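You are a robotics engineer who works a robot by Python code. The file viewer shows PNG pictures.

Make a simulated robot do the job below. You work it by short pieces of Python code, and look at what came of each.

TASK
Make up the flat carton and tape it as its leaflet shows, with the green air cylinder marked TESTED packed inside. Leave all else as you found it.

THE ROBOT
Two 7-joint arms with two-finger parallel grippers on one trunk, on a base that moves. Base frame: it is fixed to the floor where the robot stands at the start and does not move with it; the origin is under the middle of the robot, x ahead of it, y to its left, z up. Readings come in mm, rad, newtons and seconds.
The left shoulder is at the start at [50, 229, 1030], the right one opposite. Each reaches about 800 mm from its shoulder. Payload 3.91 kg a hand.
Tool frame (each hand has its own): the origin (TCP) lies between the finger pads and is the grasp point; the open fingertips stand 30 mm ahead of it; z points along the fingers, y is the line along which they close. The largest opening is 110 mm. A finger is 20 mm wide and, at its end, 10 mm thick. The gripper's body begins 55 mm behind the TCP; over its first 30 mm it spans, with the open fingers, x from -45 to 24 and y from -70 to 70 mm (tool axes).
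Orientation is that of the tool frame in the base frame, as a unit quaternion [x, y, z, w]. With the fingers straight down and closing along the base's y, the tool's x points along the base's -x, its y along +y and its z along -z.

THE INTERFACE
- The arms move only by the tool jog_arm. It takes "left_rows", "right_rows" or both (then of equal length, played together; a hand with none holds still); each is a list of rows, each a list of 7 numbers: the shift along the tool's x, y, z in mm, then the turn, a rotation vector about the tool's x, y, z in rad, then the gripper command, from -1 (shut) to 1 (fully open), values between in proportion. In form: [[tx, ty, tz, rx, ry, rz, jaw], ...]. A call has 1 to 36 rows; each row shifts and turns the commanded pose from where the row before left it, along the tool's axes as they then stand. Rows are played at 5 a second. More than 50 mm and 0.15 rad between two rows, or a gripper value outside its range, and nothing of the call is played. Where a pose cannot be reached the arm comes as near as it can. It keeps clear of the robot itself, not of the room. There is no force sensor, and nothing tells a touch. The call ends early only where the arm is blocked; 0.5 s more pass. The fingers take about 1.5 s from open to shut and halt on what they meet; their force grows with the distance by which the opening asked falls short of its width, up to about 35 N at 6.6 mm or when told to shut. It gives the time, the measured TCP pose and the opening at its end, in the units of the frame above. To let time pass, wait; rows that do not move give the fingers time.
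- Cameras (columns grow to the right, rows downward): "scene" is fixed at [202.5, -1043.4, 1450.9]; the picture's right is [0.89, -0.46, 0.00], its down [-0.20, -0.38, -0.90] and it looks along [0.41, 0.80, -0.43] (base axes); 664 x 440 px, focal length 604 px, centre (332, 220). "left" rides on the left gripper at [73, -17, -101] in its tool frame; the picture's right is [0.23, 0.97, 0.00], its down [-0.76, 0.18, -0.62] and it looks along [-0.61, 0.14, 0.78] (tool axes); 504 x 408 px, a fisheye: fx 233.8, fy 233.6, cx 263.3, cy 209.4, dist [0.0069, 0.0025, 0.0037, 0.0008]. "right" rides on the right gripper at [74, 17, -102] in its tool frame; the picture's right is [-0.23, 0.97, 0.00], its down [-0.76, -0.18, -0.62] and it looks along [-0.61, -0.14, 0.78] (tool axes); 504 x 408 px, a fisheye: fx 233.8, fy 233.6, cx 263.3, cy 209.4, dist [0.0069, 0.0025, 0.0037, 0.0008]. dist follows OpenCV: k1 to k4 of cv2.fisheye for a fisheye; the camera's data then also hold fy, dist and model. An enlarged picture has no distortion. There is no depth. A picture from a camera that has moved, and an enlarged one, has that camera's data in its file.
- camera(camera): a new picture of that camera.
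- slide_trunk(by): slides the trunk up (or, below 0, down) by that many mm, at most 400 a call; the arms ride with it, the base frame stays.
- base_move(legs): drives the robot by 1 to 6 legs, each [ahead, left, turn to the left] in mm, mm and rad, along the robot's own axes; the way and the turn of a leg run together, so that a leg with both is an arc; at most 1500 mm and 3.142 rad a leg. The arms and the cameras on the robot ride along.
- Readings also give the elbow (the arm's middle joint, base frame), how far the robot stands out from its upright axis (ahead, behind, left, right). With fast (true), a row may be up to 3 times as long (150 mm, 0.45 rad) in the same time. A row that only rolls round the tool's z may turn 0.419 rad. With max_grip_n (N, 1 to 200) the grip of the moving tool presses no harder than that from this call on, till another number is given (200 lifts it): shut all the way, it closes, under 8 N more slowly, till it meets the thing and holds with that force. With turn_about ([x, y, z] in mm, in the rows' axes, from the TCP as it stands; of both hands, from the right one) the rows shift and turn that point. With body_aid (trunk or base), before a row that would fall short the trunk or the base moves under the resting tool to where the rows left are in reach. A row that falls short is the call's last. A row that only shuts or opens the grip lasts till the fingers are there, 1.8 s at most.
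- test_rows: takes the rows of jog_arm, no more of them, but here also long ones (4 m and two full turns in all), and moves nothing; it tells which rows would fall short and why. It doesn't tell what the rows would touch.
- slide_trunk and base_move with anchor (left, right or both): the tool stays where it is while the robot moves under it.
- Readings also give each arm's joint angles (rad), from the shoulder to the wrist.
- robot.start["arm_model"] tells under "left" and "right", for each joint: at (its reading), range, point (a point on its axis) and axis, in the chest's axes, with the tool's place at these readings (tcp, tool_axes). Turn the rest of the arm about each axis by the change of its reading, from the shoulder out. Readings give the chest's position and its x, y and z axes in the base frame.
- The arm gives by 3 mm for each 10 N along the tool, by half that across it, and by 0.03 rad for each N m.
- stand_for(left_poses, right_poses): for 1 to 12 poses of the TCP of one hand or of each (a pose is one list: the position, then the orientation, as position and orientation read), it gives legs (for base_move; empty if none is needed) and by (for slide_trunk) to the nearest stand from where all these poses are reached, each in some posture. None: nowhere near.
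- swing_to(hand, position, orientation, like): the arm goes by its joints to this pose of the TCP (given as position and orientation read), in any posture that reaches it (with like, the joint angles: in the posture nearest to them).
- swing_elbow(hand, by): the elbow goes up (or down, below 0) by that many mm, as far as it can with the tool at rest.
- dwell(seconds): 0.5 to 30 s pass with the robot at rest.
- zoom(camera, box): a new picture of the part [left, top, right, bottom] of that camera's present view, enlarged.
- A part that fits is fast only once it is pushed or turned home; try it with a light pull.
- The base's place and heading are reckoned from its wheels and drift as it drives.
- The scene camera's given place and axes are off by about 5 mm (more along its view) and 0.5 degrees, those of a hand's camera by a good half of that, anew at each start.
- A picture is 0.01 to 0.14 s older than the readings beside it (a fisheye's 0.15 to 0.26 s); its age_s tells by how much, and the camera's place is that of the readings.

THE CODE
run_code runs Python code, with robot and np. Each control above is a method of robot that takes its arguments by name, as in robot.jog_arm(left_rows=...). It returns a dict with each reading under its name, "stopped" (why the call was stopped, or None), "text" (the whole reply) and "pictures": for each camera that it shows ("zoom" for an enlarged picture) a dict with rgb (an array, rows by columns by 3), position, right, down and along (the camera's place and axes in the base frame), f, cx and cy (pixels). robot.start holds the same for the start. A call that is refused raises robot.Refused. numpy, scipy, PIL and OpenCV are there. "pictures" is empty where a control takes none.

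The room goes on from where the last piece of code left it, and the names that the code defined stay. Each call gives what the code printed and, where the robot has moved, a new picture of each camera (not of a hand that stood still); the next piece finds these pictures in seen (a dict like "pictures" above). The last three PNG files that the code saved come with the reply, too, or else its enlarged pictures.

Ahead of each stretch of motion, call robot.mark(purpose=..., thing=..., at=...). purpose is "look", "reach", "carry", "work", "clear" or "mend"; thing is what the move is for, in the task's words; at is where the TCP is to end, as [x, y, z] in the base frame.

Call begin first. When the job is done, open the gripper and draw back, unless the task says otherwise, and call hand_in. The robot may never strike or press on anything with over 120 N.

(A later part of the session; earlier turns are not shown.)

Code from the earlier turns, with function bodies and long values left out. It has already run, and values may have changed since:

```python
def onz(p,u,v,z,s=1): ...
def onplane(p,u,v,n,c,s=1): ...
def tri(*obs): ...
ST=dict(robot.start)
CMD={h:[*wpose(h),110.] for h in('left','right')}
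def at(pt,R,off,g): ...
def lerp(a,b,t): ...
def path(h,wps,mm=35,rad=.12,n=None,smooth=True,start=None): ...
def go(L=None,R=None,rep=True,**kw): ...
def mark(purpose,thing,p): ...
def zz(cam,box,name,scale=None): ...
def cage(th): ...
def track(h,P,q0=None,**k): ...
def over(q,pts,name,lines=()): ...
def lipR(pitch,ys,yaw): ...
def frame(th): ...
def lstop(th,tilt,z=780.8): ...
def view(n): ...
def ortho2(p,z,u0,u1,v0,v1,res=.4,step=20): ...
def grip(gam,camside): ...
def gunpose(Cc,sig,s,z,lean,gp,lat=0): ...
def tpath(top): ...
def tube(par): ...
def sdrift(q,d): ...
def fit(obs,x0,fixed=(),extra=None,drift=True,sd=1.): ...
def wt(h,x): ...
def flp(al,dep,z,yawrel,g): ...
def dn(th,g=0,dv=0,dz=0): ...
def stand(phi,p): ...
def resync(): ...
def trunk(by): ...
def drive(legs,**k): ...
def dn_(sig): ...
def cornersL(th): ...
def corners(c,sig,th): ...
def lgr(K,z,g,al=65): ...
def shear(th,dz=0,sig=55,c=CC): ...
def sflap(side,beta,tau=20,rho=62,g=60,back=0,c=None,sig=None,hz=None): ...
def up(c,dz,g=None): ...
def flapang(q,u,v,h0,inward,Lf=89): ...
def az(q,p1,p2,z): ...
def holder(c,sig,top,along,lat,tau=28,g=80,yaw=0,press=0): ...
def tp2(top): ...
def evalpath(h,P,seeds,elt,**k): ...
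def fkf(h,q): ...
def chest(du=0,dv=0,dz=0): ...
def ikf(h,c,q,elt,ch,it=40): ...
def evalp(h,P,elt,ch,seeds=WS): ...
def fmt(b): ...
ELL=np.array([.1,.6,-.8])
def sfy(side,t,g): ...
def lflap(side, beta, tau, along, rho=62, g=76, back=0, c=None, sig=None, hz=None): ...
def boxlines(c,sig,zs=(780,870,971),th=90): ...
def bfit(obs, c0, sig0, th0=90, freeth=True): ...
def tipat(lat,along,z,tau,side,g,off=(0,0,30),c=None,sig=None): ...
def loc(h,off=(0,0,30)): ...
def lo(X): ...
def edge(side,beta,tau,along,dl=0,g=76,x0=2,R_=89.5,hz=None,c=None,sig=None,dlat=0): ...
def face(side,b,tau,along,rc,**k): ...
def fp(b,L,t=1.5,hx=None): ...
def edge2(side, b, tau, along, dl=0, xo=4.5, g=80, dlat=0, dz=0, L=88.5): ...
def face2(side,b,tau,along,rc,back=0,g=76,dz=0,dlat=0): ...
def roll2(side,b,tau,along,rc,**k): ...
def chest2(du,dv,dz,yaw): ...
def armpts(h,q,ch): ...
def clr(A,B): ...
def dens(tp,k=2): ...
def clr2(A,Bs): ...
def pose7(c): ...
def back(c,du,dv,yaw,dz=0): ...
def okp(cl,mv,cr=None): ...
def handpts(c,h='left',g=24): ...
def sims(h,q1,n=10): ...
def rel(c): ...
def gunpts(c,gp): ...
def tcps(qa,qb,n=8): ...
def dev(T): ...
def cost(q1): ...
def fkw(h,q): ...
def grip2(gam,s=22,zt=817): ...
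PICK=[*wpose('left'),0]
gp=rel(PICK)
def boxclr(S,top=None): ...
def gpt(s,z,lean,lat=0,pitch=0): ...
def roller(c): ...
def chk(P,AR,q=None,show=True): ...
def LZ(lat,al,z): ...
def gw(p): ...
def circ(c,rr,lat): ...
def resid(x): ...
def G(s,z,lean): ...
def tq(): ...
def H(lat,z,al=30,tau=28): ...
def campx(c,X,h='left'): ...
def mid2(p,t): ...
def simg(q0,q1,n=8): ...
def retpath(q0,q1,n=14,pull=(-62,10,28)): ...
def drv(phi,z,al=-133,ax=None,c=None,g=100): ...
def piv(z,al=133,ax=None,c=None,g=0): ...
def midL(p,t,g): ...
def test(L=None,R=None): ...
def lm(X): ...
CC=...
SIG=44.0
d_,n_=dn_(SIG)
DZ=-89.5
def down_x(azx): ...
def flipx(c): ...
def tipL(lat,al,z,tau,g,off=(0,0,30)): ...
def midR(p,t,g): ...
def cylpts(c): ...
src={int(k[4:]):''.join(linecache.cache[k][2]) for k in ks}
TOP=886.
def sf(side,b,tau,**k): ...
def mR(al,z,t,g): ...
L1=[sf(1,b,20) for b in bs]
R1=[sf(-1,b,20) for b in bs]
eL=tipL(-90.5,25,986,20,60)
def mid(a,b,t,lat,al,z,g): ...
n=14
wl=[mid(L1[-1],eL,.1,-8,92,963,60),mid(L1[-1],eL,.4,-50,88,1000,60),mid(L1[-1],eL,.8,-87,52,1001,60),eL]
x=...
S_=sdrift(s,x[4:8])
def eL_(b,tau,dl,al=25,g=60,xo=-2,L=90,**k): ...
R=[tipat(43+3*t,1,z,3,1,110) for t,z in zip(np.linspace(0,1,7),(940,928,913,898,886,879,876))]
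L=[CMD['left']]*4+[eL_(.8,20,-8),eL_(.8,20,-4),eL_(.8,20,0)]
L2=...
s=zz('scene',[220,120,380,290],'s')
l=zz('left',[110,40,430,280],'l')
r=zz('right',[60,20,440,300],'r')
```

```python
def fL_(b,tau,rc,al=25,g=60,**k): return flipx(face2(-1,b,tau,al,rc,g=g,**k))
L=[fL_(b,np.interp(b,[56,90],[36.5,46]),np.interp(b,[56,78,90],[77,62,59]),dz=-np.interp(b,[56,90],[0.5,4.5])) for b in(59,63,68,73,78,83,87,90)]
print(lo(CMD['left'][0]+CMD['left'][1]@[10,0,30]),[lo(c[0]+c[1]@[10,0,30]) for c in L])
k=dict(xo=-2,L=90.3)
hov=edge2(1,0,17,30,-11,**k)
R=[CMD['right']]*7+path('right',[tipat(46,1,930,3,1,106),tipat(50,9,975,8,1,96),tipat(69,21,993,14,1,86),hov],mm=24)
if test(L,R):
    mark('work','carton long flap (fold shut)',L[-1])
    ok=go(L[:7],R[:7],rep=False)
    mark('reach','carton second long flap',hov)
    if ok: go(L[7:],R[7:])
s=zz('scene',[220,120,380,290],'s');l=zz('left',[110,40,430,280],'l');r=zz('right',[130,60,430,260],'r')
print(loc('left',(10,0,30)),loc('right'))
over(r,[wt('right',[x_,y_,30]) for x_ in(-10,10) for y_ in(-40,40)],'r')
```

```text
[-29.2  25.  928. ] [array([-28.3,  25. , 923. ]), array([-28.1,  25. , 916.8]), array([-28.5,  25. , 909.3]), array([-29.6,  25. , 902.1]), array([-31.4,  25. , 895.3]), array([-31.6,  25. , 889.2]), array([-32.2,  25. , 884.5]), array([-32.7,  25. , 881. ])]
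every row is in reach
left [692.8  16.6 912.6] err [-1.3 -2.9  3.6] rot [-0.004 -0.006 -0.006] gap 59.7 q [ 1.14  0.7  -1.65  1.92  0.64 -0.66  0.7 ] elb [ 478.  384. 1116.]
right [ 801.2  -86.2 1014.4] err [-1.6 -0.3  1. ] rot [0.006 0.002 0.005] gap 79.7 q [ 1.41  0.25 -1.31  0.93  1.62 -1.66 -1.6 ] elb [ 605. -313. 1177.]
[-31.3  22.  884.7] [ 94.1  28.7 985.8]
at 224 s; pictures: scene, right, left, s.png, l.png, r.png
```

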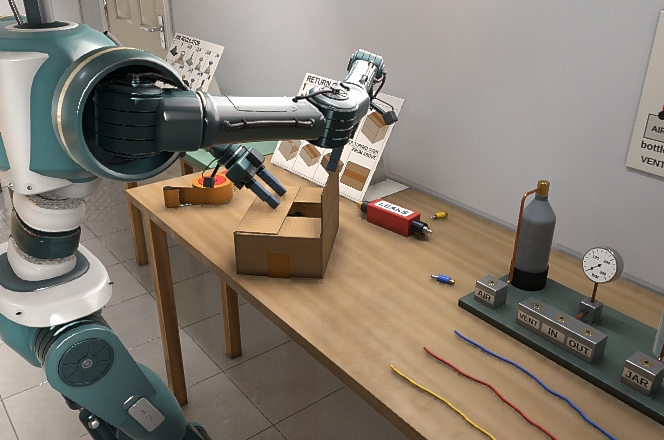

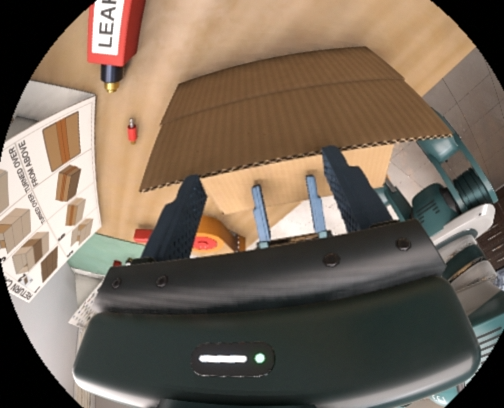

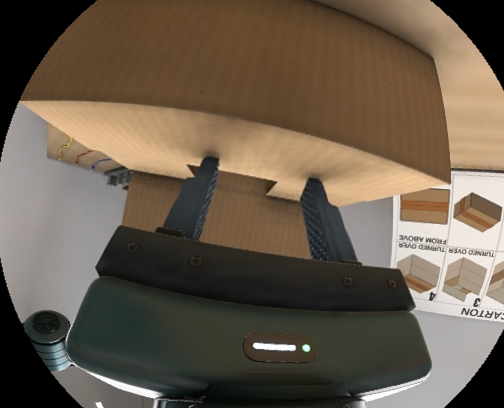

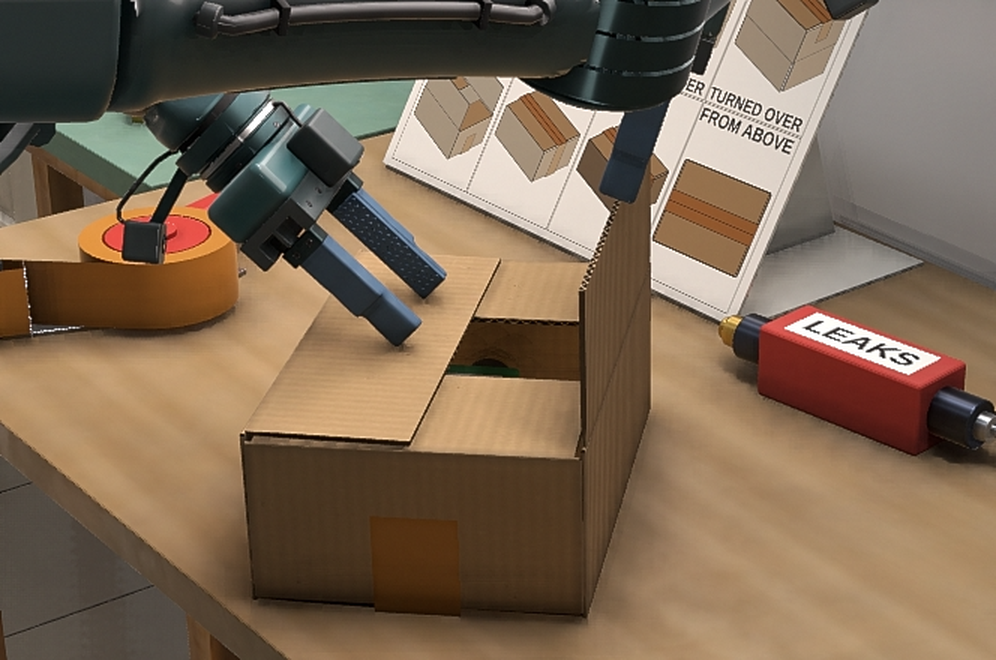

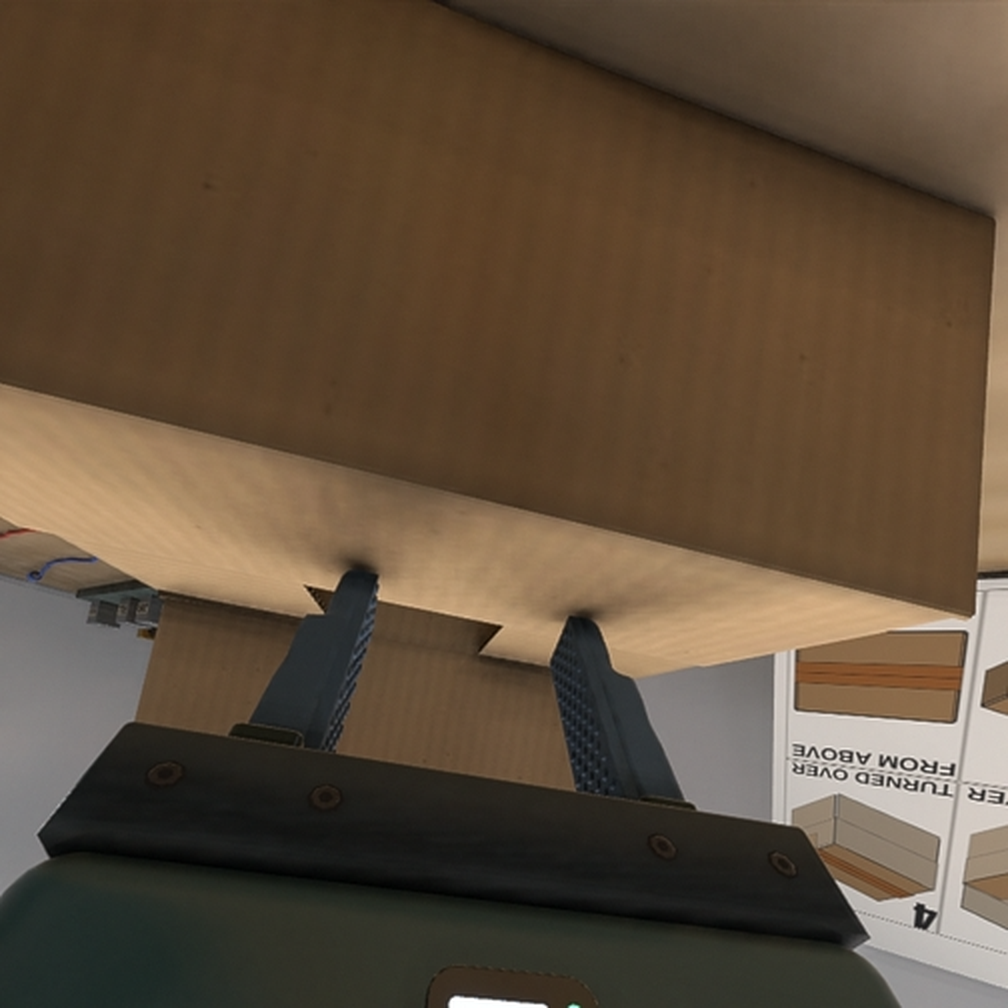

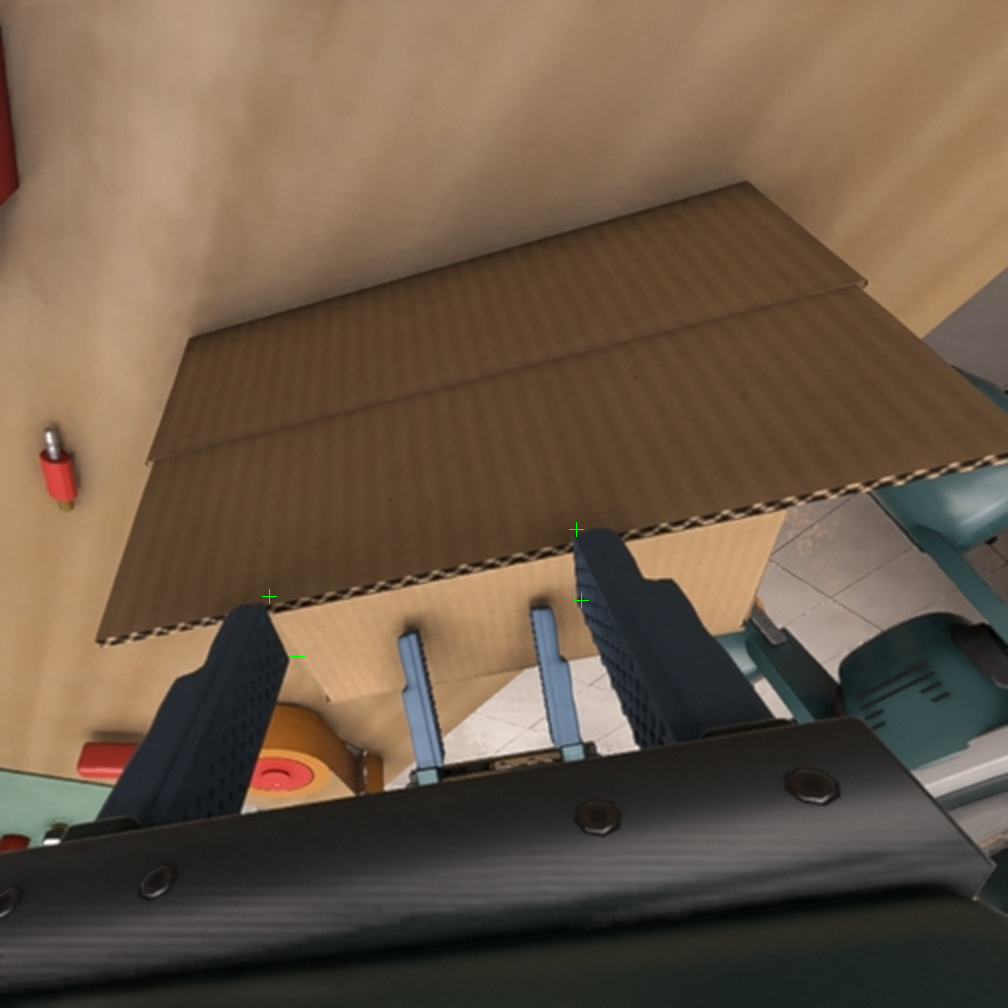

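```python
for z in(972,974,976):
    print(z,'CD',[lo(onz(r,*p,z)) for p in((98,640),(275,604),(570,546),(1000,459))])
print('hinge',[lo(onz(r,*p,883)) for p in((147,462),(866,283))],'bottom',[lo(onz(r,*p,780)) for p in((189,338),(747,181))])
S_=sdrift(s,[0,3,.2,2.2])
print('Ctop',[lo(onplane(S_,583,290,d_,CC@d_+a_)) for a_ in(-124,-127)],'Chinge',lo(onplane(S_,583,457,d_,CC@d_-129)))
print('AB hinge',lo(onz(l,975,614,884)),lo(onz(l,0,383,884)),'bot',lo(onz(l,993,217,780)),lo(onz(l,440,0,780)))
```

```text
972 CD [array([ 90.6, 132.6, 972. ]), array([ 90.1,  74.3, 972. ]), array([ 88.7, -11.9, 972. ]), array([  87.8, -118.3,  972. ])]
974 CD [array([ 92.5, 130.5, 974. ]), array([ 92. ,  73.3, 974. ]), array([ 90.6, -11.5, 974. ]), array([  89.7, -116.1,  974. ])]
976 CD [array([ 94.4, 128.5, 976. ]), array([ 93.9,  72.2, 976. ]), array([ 92.6, -11.1, 976. ]), array([  91.7, -113.9,  976. ])]
hinge [array([ 94.1, 134.8, 883. ]), array([  92.3, -127.5,  883. ])] bottom [array([ 95.4, 135.6, 780. ]), array([  94.1, -127.7,  780. ])]
Ctop [array([  92.9, -124. ,  977.5]), array([  93.4, -127. ,  978.8])] Chinge [  93.5 -129.   884.1]
AB hinge [-90.9 122.9 884. ] [-90.1 -71.7 884. ] bot [-88.  125.5 780. ] [-89.3 -15.1 780. ]
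at 224 s; pictures: none, as the robot has not moved
```

```python
k=dict(xo=-2.5,L=90.3)
R=[edge2(1,0,17.5,30,-5,**k),edge2(1,0,18,30,0,**k),edge2(1,1,18,30,2.2,**k),edge2(1,3.5,18,30,3.3,**k)]
R+=[edge2(1,b,18,30,np.interp(b,[2,20,40,55,90],[3.3,3.3,1.5,0,0]),**k) for b in(7,12,18,25,32,39)]
k2=dict(xo=-1.5,L=90.3)
R2=[edge2(1,b,np.interp(b,[39,90],[18,10]),30,np.interp(b,[39,55],[1.5,0]),dz=-np.interp(b,[40,90],[0,4]),dlat=-np.interp(b,[60,90],[0,1.5]),**k2) for b in(46,53,60,67,74,80,85,89,91)]
print([round(clr(handpts(CMD['left'],'left',60),handpts(c,'right',80))) for c in R2])
if test(R=R+R2):
    mark('work','carton second long flap (fold shut)',R2[-1]);go(R=R)
r=zz('right',[150,110,400,260],'r');s=zz('scene',[230,140,370,280],'s')
print(loc('right'),loc('right',(10,0,30)))
```

```text
[68, 56, 45, 34, 25, 19, 16, 15, 15]
every row is in reach
left [692.6  16.5 912.5] err [-1.5 -3.   3.5] rot [-0.003 -0.007 -0.003] gap 59.7 q [ 1.14  0.7  -1.65  1.92  0.64 -0.66  0.7 ] elb [ 478.  384. 1116.]
right [764.6 -48.9 984.9] err [ 0.1 -2.7  3.3] rot [0.008 0.001 0.001] gap 80.0 q [ 1.35  0.25 -1.34  1.09  1.61 -1.58 -1.46] elb [ 600. -310. 1156.]
[ 41.3  28.3 956.4] [ 50.8  28.4 953.3]
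at 226 s; pictures: scene, right, r.png, s.png
```

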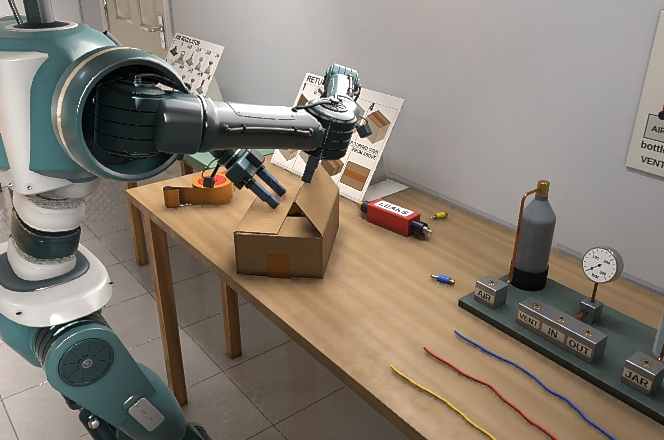

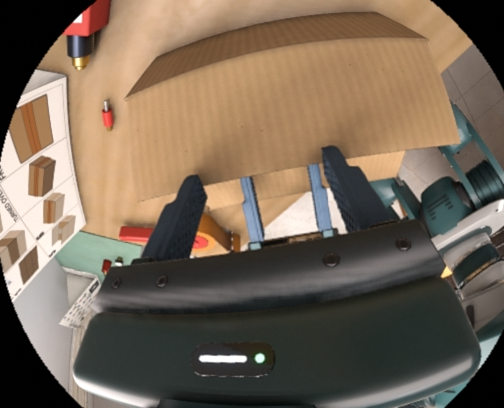

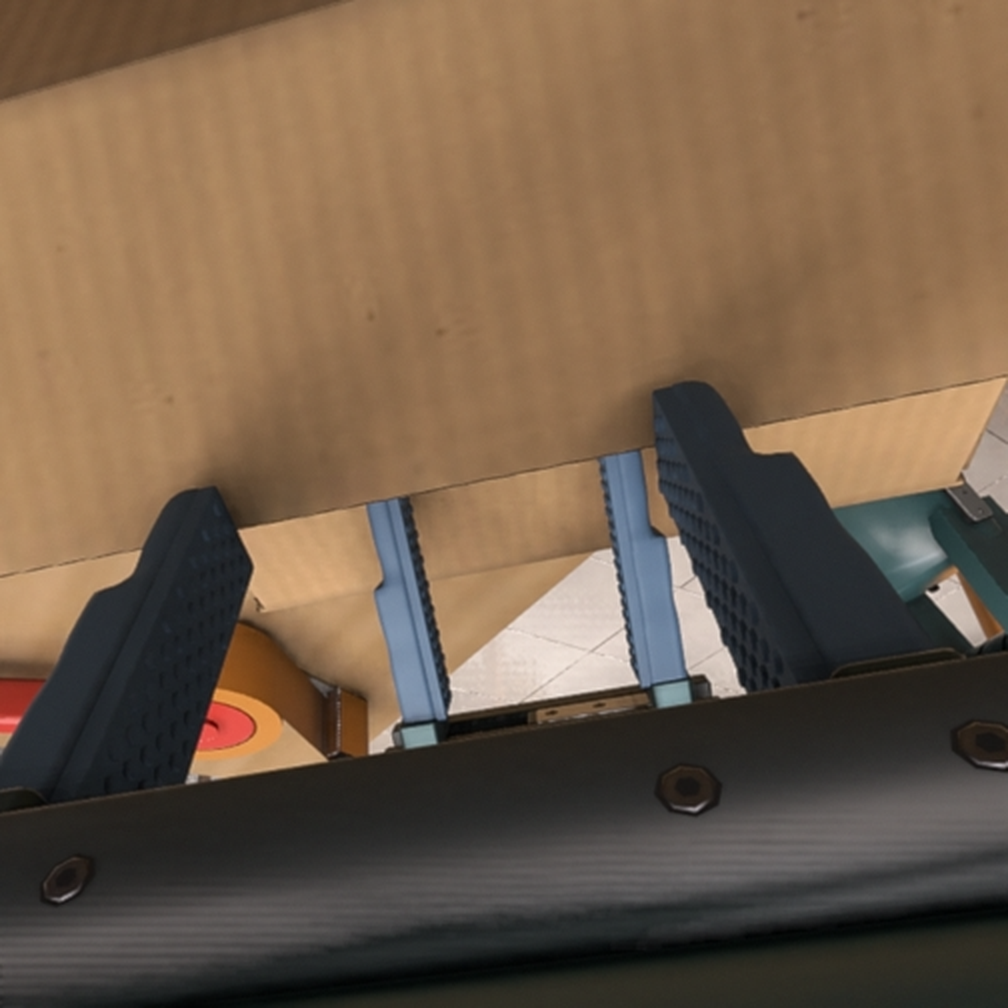

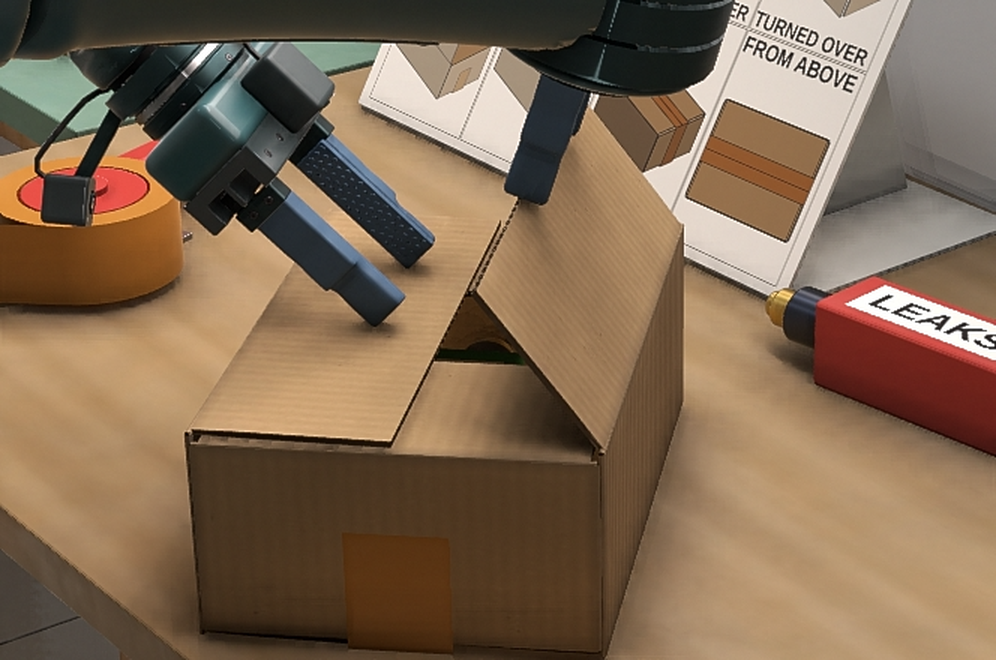

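```python
go(R=R2)
r=zz('right',[60,20,460,300],'r');s=zz('scene',[220,150,360,290],'s');l=zz('left',[110,40,430,280],'l')
print(loc('right'),loc('right',(10,0,30)))
```

```text
left [692.4  16.5 912.5] err [-1.7 -2.9  3.5] rot [-0.003 -0.007 -0.003] gap 59.7 q [ 1.14  0.7  -1.65  1.92  0.64 -0.66  0.7 ] elb [ 478.  384. 1116.]
right [735.5 -17.8 916.8] err [ 0.2 -1.7  5.4] rot [0.004 0.    0.004] gap 79.8 q [ 1.26  0.19 -1.44  1.18  1.43 -1.46 -1.31] elb [ 595. -291. 1126.]
[  2.9  29.  887.3] [ 12.7  29.  885.5]
at 228 s; pictures: scene, right, r.png, s.png, l.png
```

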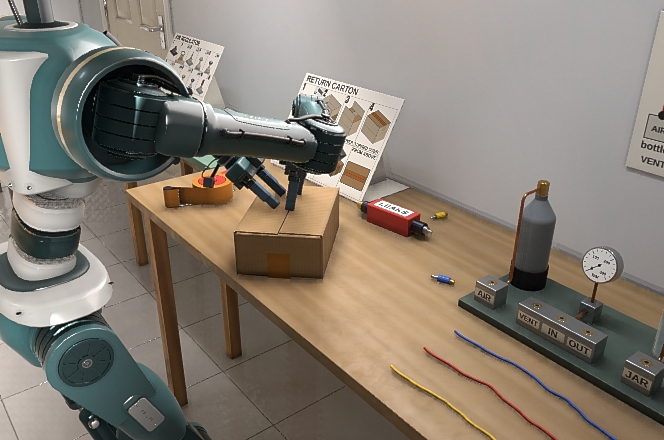

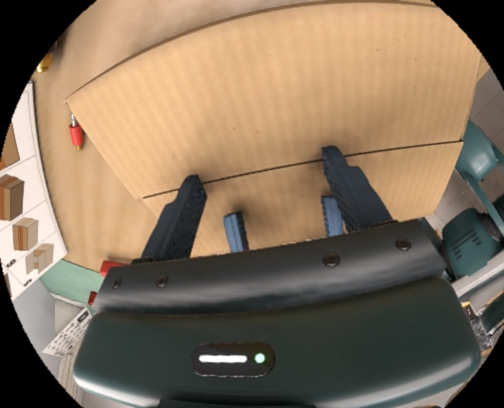

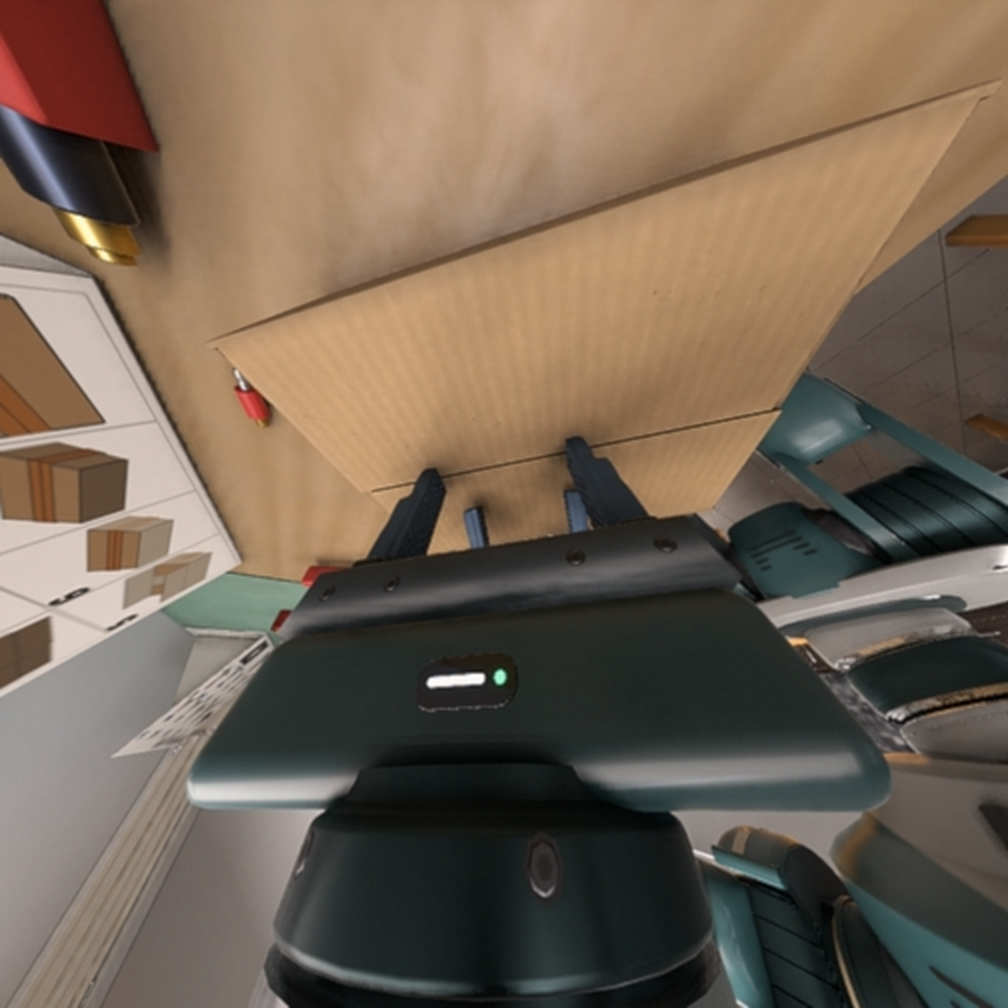

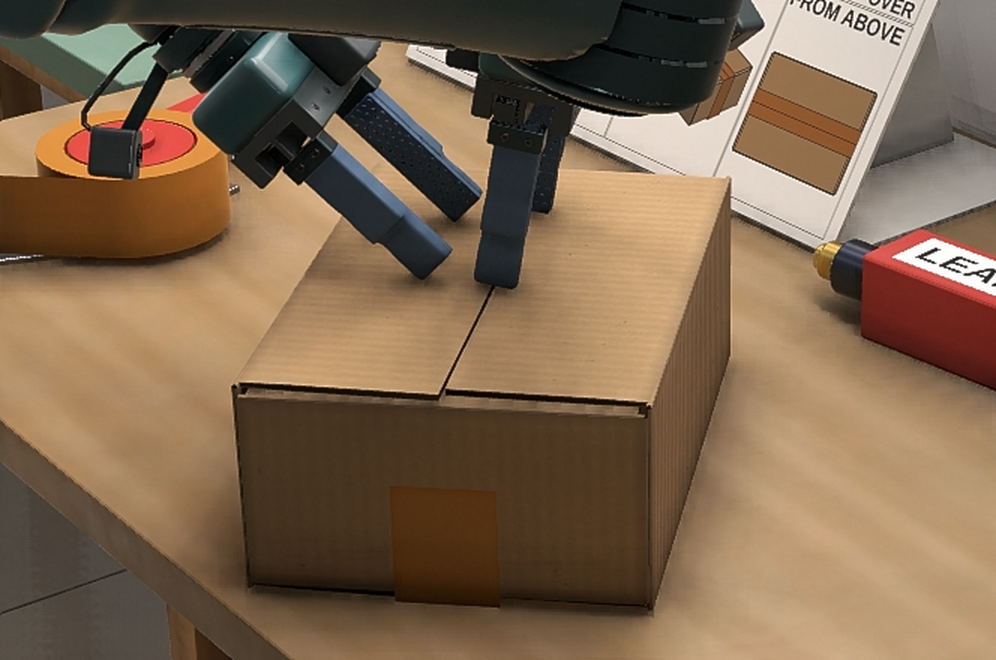

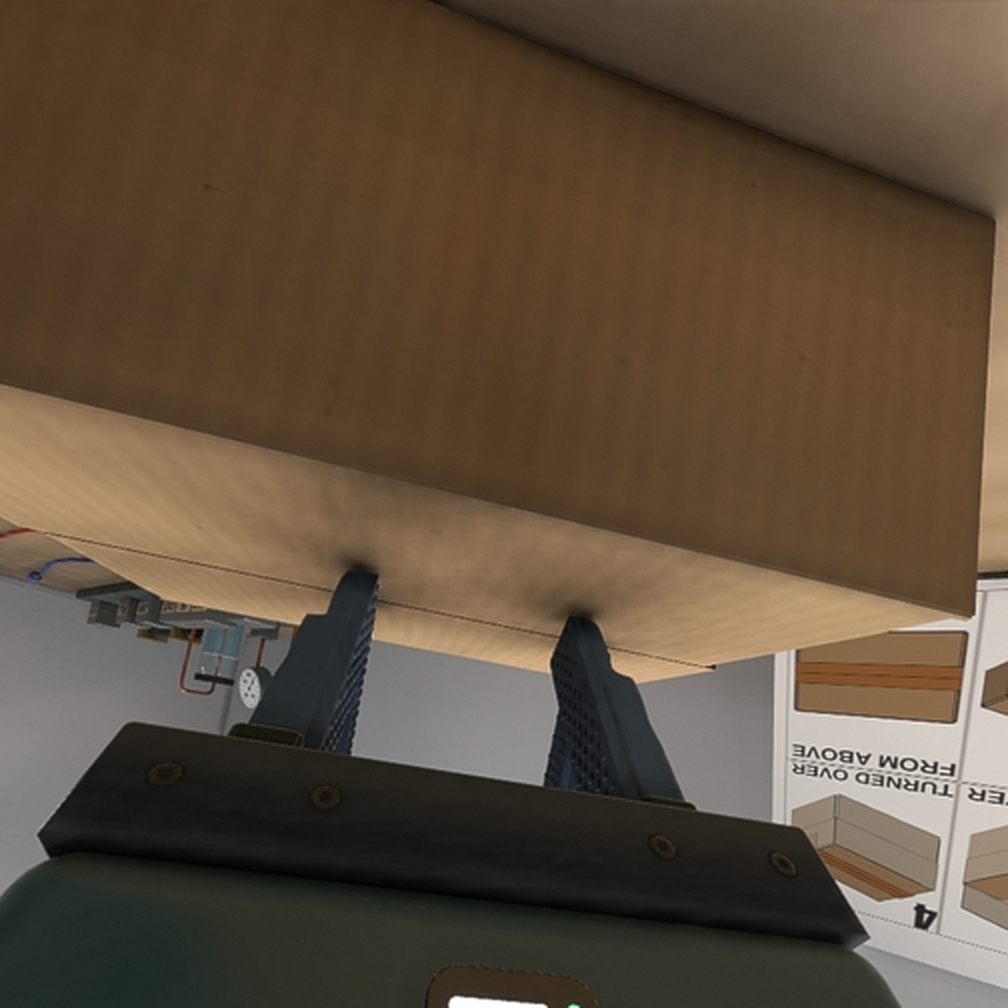

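```python
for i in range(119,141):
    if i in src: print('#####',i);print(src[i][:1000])
print('seam',[lo(onz(r,*p,885.5)) for p in((372,492),(445,476),(565,453),(780,410))],[lo(onz(r,*p,885.5)) for p in((213,345),(985,95))])
```

```text
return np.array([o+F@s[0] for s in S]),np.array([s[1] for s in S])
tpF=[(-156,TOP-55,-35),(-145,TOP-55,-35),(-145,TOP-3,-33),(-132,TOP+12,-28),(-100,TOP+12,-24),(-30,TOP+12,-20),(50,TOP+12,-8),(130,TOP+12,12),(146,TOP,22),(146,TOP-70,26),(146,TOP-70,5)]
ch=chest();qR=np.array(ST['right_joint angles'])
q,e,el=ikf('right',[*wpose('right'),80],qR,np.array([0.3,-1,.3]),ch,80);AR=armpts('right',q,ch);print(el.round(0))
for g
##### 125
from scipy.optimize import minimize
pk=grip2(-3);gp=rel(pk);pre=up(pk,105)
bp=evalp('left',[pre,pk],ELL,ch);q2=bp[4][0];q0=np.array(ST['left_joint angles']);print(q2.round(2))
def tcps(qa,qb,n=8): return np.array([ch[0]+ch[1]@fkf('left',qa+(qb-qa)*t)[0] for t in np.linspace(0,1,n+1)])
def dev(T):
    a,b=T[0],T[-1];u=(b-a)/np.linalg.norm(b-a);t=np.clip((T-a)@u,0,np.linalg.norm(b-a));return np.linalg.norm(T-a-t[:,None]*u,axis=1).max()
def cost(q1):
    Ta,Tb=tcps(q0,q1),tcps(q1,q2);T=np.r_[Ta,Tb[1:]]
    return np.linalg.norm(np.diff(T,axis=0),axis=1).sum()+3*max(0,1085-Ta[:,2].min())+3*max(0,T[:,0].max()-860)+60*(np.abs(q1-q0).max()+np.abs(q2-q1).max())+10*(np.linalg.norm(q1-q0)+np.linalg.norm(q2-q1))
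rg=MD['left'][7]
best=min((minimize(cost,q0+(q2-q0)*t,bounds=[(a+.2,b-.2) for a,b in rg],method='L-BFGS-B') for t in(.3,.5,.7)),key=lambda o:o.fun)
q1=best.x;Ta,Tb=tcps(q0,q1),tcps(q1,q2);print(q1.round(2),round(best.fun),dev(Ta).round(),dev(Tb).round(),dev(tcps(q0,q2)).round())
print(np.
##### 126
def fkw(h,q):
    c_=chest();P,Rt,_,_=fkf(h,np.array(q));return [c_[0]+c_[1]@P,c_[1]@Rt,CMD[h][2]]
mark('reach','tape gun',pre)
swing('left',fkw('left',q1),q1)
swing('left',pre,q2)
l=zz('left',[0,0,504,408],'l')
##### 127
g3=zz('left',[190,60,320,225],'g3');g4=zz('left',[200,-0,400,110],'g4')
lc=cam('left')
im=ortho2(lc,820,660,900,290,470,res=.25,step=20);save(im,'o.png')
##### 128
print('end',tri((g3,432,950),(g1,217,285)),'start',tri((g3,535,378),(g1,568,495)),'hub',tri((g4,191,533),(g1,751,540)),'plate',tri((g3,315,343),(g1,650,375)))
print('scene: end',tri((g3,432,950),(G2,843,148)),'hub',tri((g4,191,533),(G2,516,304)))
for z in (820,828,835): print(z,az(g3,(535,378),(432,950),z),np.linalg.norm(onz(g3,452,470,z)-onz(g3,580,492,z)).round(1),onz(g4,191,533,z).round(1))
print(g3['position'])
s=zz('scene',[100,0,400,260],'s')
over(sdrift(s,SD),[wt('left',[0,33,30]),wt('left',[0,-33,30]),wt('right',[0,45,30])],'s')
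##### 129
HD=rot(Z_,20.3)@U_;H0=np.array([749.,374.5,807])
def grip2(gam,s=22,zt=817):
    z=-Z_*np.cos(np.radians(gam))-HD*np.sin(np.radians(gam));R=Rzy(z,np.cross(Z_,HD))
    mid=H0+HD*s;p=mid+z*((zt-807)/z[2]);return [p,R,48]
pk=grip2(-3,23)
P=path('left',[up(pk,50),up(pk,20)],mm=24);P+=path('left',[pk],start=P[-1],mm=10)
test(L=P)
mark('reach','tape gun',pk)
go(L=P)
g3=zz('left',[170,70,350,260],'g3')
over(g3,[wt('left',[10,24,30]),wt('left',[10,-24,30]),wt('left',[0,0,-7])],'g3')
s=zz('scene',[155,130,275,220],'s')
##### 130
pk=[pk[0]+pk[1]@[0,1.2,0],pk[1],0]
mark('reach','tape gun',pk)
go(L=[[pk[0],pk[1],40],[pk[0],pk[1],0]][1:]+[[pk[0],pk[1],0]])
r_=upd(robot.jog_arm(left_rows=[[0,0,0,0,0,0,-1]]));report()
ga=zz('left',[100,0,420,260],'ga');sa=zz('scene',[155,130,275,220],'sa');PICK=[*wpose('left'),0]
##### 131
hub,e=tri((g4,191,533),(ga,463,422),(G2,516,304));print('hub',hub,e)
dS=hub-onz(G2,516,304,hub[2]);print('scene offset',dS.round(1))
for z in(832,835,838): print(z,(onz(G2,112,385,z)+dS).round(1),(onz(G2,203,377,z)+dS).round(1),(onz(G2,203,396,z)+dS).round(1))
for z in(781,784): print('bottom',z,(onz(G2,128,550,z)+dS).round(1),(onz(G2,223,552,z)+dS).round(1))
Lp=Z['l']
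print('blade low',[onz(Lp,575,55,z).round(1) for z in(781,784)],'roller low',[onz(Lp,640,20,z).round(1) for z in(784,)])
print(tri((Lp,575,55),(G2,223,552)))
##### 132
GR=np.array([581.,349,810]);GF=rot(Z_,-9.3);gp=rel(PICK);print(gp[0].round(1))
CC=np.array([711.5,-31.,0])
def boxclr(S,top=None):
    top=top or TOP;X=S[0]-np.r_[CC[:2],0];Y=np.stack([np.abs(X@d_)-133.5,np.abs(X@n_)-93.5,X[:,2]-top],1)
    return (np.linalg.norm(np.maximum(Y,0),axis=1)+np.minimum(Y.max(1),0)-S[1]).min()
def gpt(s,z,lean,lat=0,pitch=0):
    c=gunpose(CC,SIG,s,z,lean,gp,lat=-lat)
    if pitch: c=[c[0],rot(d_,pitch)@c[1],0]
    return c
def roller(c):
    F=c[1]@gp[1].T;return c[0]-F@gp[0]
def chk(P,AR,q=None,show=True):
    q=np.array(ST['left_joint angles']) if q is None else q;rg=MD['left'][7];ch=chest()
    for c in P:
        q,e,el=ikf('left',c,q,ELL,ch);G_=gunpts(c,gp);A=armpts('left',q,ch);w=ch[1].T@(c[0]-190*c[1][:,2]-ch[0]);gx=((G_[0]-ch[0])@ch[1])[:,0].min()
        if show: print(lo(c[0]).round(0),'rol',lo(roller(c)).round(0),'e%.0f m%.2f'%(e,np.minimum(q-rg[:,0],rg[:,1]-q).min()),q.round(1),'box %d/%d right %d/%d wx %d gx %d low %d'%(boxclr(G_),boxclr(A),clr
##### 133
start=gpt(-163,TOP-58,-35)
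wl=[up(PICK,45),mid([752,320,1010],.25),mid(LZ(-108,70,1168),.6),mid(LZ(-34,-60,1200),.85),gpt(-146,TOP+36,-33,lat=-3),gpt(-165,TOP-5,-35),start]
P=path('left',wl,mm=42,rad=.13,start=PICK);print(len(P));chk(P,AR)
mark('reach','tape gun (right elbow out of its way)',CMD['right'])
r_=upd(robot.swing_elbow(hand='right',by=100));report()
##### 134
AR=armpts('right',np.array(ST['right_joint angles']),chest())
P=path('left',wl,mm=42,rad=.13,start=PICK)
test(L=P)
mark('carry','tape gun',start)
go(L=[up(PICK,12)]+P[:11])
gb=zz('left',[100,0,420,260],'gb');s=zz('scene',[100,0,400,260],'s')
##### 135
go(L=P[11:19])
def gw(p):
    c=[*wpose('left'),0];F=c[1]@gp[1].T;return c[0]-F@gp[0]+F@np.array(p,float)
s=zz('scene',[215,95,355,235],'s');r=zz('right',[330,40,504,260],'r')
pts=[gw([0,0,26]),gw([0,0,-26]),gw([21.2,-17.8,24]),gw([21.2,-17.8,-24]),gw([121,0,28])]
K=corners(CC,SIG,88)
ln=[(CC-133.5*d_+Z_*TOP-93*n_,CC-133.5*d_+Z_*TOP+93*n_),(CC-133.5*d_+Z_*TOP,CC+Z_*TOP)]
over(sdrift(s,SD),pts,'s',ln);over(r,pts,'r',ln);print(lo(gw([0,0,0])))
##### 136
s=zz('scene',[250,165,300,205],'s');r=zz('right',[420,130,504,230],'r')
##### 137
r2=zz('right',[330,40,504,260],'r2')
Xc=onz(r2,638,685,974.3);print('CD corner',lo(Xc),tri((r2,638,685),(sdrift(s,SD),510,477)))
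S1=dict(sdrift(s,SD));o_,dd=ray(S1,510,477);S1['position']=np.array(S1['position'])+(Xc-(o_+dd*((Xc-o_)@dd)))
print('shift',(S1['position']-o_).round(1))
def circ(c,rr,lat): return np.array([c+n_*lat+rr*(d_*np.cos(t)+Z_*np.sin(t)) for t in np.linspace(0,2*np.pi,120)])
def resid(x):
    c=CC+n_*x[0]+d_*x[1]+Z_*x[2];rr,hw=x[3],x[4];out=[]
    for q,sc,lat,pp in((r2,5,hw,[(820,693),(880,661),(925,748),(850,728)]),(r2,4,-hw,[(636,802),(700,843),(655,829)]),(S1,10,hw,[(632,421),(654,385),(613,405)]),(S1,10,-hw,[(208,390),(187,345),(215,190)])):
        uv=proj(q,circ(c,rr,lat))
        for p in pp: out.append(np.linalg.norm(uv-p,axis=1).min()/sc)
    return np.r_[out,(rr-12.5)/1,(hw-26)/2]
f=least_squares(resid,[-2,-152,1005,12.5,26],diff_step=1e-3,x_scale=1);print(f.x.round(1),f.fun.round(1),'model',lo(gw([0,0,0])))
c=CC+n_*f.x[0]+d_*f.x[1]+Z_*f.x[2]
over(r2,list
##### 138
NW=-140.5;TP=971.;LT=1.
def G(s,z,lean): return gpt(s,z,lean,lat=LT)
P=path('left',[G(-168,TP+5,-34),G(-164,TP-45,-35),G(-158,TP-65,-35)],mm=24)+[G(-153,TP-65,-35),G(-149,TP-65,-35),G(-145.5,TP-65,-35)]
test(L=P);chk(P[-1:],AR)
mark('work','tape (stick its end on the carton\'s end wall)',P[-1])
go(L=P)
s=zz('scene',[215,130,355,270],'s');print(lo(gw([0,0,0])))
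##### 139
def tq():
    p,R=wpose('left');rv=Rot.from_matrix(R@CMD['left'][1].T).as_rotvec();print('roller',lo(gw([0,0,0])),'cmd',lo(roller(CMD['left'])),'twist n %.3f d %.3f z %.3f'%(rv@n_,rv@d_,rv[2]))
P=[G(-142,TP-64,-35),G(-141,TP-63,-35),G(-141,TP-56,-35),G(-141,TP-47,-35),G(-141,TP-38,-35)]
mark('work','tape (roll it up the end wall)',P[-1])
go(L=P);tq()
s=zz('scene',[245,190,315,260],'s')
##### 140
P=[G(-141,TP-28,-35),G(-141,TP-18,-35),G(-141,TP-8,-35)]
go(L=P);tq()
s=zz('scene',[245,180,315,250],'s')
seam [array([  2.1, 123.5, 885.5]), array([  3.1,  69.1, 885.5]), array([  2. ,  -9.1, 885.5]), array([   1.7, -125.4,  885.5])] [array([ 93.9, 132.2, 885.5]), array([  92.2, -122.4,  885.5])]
at 228 s; pictures: none, as the robot has not moved
```

```python
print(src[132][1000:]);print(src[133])
hold=H(9.5,876.5)
ch=chest();qR=np.array(ST['right_joint angles'])
qh=track('right',[hold]);AR0=armpts('right',qh,ch)
pre=up(PICK,100,50)
c=CMD['left']
def midp(a,b,t,p,g): return [np.array(p,float),lerp(a,b,t)[1],g]
l1=[c[0]+[0,0,6]-1*n_,c[1],60];l2=[c[0]+[0,0,16]-5*n_,c[1],60]
wl=[midp(l2,pre,.3,[680,110,975],57),midp(l2,pre,.75,[735,300,975],52),pre]
L=[l1,l2]+path('left',wl,start=l2,mm=42,rad=.13)
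q=track('left',L);qp=track('left',[PICK],q)
print(len(L),[round(boxclr(handpts(x,'left',60))) for x in L])
LT=2.5;TP=971+DZ
start=G(-163,TOP-58,-35)
def mid(p,t): return [np.array(p,float),lerp(PICK,start,t)[1],0]
wg=[up(PICK,45),mid([745,310,965],.25),mid(LZ(-108,70,1085),.6),mid(LZ(-34,-60,1112),.85),gpt(-146,TOP+36,-33,lat=0),G(-168,TP+5,-34),G(-164,TP-45,-35),G(-158,TP-63,-35)]
P=path('left',wg,mm=42,rad=.13,start=PICK);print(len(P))
q=chk(P,AR0,qp)
T=[G(s_,z_+DZ,l_) for s_,z_,l_ in((-141,908,-35),(-141,972,-35),(-127,983,-33),(-95,982,-30))]
q=chk(T,AR0,q)
AR1=armpts('right',track('right',[H(71,879)],qh),ch)
T=[G(s_,z_+DZ,l_) for s_,z_,l_ in((-95,982,-30),(-50,981,-26),(0,981,-22),(60,981,-14),(112,981,0),(131,980,8),(139,974,14),(136,960,26),(136,918,26),(136,915,3))]
q=chk(T,AR1,q)
```

```text
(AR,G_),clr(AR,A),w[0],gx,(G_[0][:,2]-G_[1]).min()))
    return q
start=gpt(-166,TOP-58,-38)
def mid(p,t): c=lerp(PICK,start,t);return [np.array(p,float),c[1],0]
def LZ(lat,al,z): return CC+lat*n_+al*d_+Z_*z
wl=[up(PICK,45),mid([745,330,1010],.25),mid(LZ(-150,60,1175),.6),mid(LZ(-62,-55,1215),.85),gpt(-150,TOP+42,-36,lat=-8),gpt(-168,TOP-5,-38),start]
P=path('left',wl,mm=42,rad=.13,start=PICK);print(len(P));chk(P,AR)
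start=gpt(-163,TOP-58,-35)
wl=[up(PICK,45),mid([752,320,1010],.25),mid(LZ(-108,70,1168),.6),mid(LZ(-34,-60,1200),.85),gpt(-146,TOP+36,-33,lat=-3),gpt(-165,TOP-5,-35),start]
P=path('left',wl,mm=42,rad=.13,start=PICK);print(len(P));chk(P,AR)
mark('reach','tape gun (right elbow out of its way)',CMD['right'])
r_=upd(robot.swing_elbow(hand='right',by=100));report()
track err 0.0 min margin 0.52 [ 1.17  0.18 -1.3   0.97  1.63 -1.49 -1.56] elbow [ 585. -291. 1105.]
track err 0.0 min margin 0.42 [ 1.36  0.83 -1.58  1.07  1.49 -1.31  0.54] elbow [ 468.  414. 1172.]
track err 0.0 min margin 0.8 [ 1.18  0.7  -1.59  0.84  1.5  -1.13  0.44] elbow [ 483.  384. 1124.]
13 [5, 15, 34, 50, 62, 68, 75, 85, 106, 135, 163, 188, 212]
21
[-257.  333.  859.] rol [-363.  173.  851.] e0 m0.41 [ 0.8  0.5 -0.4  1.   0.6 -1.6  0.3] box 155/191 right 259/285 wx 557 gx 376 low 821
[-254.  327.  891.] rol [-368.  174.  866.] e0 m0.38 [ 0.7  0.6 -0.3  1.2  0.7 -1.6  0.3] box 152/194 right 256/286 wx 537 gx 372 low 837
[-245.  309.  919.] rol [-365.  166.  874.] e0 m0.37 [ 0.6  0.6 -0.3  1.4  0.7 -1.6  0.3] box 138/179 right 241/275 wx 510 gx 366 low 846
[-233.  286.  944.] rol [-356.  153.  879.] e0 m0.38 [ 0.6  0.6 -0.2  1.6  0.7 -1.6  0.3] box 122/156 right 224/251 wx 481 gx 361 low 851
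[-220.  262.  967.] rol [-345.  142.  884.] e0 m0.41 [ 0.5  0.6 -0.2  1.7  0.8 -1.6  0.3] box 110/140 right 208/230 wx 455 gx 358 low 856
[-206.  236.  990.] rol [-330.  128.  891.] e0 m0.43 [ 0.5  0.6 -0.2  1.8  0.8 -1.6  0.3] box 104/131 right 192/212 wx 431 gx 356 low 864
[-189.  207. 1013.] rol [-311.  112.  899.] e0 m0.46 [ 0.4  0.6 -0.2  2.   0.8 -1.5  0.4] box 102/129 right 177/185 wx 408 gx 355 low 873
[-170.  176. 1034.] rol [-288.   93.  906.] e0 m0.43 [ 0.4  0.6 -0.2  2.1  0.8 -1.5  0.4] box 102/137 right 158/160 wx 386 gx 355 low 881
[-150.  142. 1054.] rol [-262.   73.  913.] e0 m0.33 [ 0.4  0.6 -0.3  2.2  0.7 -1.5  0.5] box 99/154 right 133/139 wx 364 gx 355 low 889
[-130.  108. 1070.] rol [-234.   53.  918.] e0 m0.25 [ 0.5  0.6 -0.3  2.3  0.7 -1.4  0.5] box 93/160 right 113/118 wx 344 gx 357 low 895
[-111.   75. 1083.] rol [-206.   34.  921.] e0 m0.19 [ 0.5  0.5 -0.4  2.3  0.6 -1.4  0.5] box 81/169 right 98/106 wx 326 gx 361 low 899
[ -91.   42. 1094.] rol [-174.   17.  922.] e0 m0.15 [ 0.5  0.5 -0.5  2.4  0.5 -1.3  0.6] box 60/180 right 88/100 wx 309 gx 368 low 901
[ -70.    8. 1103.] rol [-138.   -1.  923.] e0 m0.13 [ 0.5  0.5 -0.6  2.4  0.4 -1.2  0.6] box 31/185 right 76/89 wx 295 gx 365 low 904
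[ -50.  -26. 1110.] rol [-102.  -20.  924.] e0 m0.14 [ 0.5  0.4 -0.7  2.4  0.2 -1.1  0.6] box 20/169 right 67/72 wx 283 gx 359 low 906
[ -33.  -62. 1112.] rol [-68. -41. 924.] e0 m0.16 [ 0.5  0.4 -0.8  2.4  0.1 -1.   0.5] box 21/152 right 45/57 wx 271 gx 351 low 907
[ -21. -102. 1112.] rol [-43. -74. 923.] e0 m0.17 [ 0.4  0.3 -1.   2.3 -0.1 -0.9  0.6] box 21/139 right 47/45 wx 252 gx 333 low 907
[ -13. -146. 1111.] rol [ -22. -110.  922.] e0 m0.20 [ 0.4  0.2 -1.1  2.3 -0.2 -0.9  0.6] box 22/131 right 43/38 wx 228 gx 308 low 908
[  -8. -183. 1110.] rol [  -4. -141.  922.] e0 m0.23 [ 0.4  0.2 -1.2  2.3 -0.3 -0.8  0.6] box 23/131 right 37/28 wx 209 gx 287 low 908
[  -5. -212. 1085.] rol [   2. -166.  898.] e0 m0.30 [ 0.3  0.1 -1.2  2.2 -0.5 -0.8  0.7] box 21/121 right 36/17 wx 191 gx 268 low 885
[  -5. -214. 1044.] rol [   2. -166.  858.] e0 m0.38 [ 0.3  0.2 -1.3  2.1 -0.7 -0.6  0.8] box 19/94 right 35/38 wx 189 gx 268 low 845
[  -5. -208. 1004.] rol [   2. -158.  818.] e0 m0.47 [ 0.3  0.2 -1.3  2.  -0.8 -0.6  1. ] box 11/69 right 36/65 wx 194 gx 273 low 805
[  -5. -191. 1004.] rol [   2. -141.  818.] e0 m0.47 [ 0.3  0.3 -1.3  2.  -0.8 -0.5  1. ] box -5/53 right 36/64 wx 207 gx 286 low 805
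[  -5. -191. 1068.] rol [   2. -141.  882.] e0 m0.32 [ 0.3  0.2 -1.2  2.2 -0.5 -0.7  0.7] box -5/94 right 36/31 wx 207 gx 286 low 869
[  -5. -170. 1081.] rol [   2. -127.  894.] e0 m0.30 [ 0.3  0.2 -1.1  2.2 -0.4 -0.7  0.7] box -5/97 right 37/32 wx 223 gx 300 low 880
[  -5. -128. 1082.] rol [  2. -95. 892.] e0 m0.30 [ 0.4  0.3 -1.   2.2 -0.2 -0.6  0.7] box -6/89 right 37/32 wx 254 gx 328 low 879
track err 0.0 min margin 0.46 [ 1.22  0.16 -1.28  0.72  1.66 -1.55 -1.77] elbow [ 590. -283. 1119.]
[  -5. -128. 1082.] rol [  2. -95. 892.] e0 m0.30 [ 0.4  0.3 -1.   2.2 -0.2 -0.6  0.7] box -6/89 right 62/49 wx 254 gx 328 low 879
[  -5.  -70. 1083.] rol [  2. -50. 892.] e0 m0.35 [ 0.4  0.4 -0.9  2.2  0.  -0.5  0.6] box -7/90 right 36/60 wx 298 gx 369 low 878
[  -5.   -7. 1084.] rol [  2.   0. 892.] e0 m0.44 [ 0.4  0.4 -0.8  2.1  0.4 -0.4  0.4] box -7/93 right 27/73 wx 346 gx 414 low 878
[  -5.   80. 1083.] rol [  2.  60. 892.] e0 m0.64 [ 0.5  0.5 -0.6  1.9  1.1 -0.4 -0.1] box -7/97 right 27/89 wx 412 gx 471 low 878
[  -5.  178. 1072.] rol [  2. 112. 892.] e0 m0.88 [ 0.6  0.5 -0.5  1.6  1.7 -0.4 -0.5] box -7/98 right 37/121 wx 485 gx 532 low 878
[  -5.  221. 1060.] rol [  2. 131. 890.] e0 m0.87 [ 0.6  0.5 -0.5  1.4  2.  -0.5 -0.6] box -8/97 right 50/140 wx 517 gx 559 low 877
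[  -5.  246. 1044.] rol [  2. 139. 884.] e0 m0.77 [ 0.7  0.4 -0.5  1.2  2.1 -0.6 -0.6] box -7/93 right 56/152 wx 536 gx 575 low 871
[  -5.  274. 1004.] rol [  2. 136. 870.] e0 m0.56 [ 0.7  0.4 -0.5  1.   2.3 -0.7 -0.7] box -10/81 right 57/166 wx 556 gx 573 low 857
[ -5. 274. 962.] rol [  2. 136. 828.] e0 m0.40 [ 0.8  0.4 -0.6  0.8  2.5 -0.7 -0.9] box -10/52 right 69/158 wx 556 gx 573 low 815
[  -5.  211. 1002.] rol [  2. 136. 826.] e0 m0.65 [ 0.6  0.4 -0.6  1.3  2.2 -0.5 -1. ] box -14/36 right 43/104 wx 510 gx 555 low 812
at 228 s; pictures: none, as the robot has not moved
```

```python
qq=qp;Q=[]
for c in P: qq,e,el=ikf('left',c,qq,ELL,ch);Q.append(qq)
for elt in([.1,-1,-.3],[.1,-1,0],[.1,-1,.4],[.1,-1,.9],[.1,-.5,1]):
    q,e,el=ikf('right',hold,qh,np.array(elt,float),ch,80);A=armpts('right',q,ch)
    print(elt,el.round(0),q.round(2),[round(min(clr(A,armpts('left',Q[i],ch)),clr(A,gunpts(P[i],gp)))) for i in range(14,21)])
A=armpts('left',Q[18],ch);D=np.linalg.norm(A[0][:,None]-AR0[0][None],axis=2)-A[1][:,None]-AR0[1][None];print(np.unravel_index(D.argmin(),D.shape))
print(test(L,[hold]))
```

```text
[0.1, -1, -0.3] [ 585. -291. 1107.] [ 1.18  0.19 -1.32  0.97  1.65 -1.48 -1.56] [46, 45, 39, 29, 19, 35, 37]
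[0.1, -1, 0] [ 596. -294. 1140.] [ 1.31  0.2  -1.6   0.97  1.9  -1.35 -1.59] [46, 48, 46, 41, 38, 38, 49]
[0.1, -1, 0.4] [ 605. -284. 1185.] [ 1.48  0.16 -1.97  0.97  2.27 -1.19 -1.68] [46, 48, 48, 45, 31, 41, 64]
[0.1, -1, 0.9] [ 607. -260. 1223.] [ 1.62  0.08 -2.31  0.97  2.65 -1.08 -1.83] [46, 44, 35, 30, 22, 45, 76]
[0.1, -0.5, 1] [ 602. -230. 1255.] [ 1.74 -0.03 -2.56  1.03  2.85 -0.98 -1.88] [36, 20, 11, 15, 22, 54, 85]
(np.int64(24), np.int64(5))
every row is in reach
True
at 228 s; pictures: scene
```

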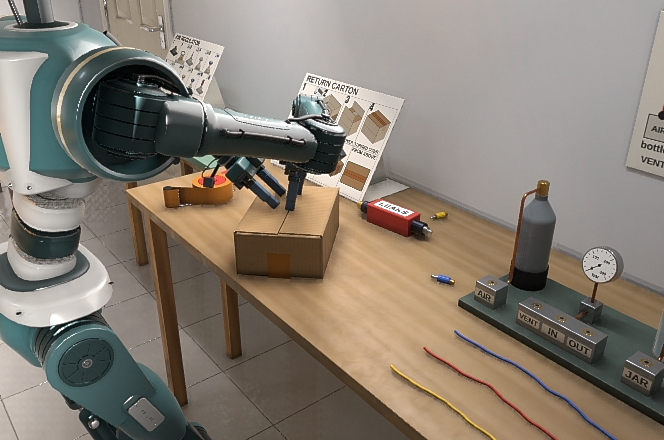

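```python
e0=CMD['right'][0]+CMD['right'][1]@[10,0,30];e1=hold[0]+hold[1]@[10,0,30]
R=[at(e0+(e1-e0)*t,lerp(CMD['right'],hold,t)[1],[10,0,30],80) for t in(.15,.35,.6,.85,1)]
LL=[CMD['left']]*4+L
if test(LL,R):
    mark('reach','tape gun (right hand keeps the flaps shut)',pre);go(LL,R)
print(loc('right',(10,0,30)))
s=zz('scene',[220,170,360,290],'s');l=zz('left',[100,0,420,260],'l');r=zz('right',[100,40,460,280],'r')
```

```text
every row is in reach
left [771.1 382.7 919. ] err [ 1.2 -1.8  1.3] rot [ 0.001 -0.01  -0.002] gap 50.0 q [ 1.36  0.84 -1.58  1.09  1.49 -1.31  0.55] elb [ 467.  416. 1171.]
right [742.  -24.3 915.1] err [ 1.1 -2.5  7.4] rot [-0.    -0.003  0.006] gap 79.8 q [ 1.2   0.2  -1.33  0.99  1.67 -1.48 -1.56] elb [ 590. -294. 1112.]
[ 12.1  29.1 883.9]
at 233 s; pictures: scene, right, left, s.png, l.png, r.png
```

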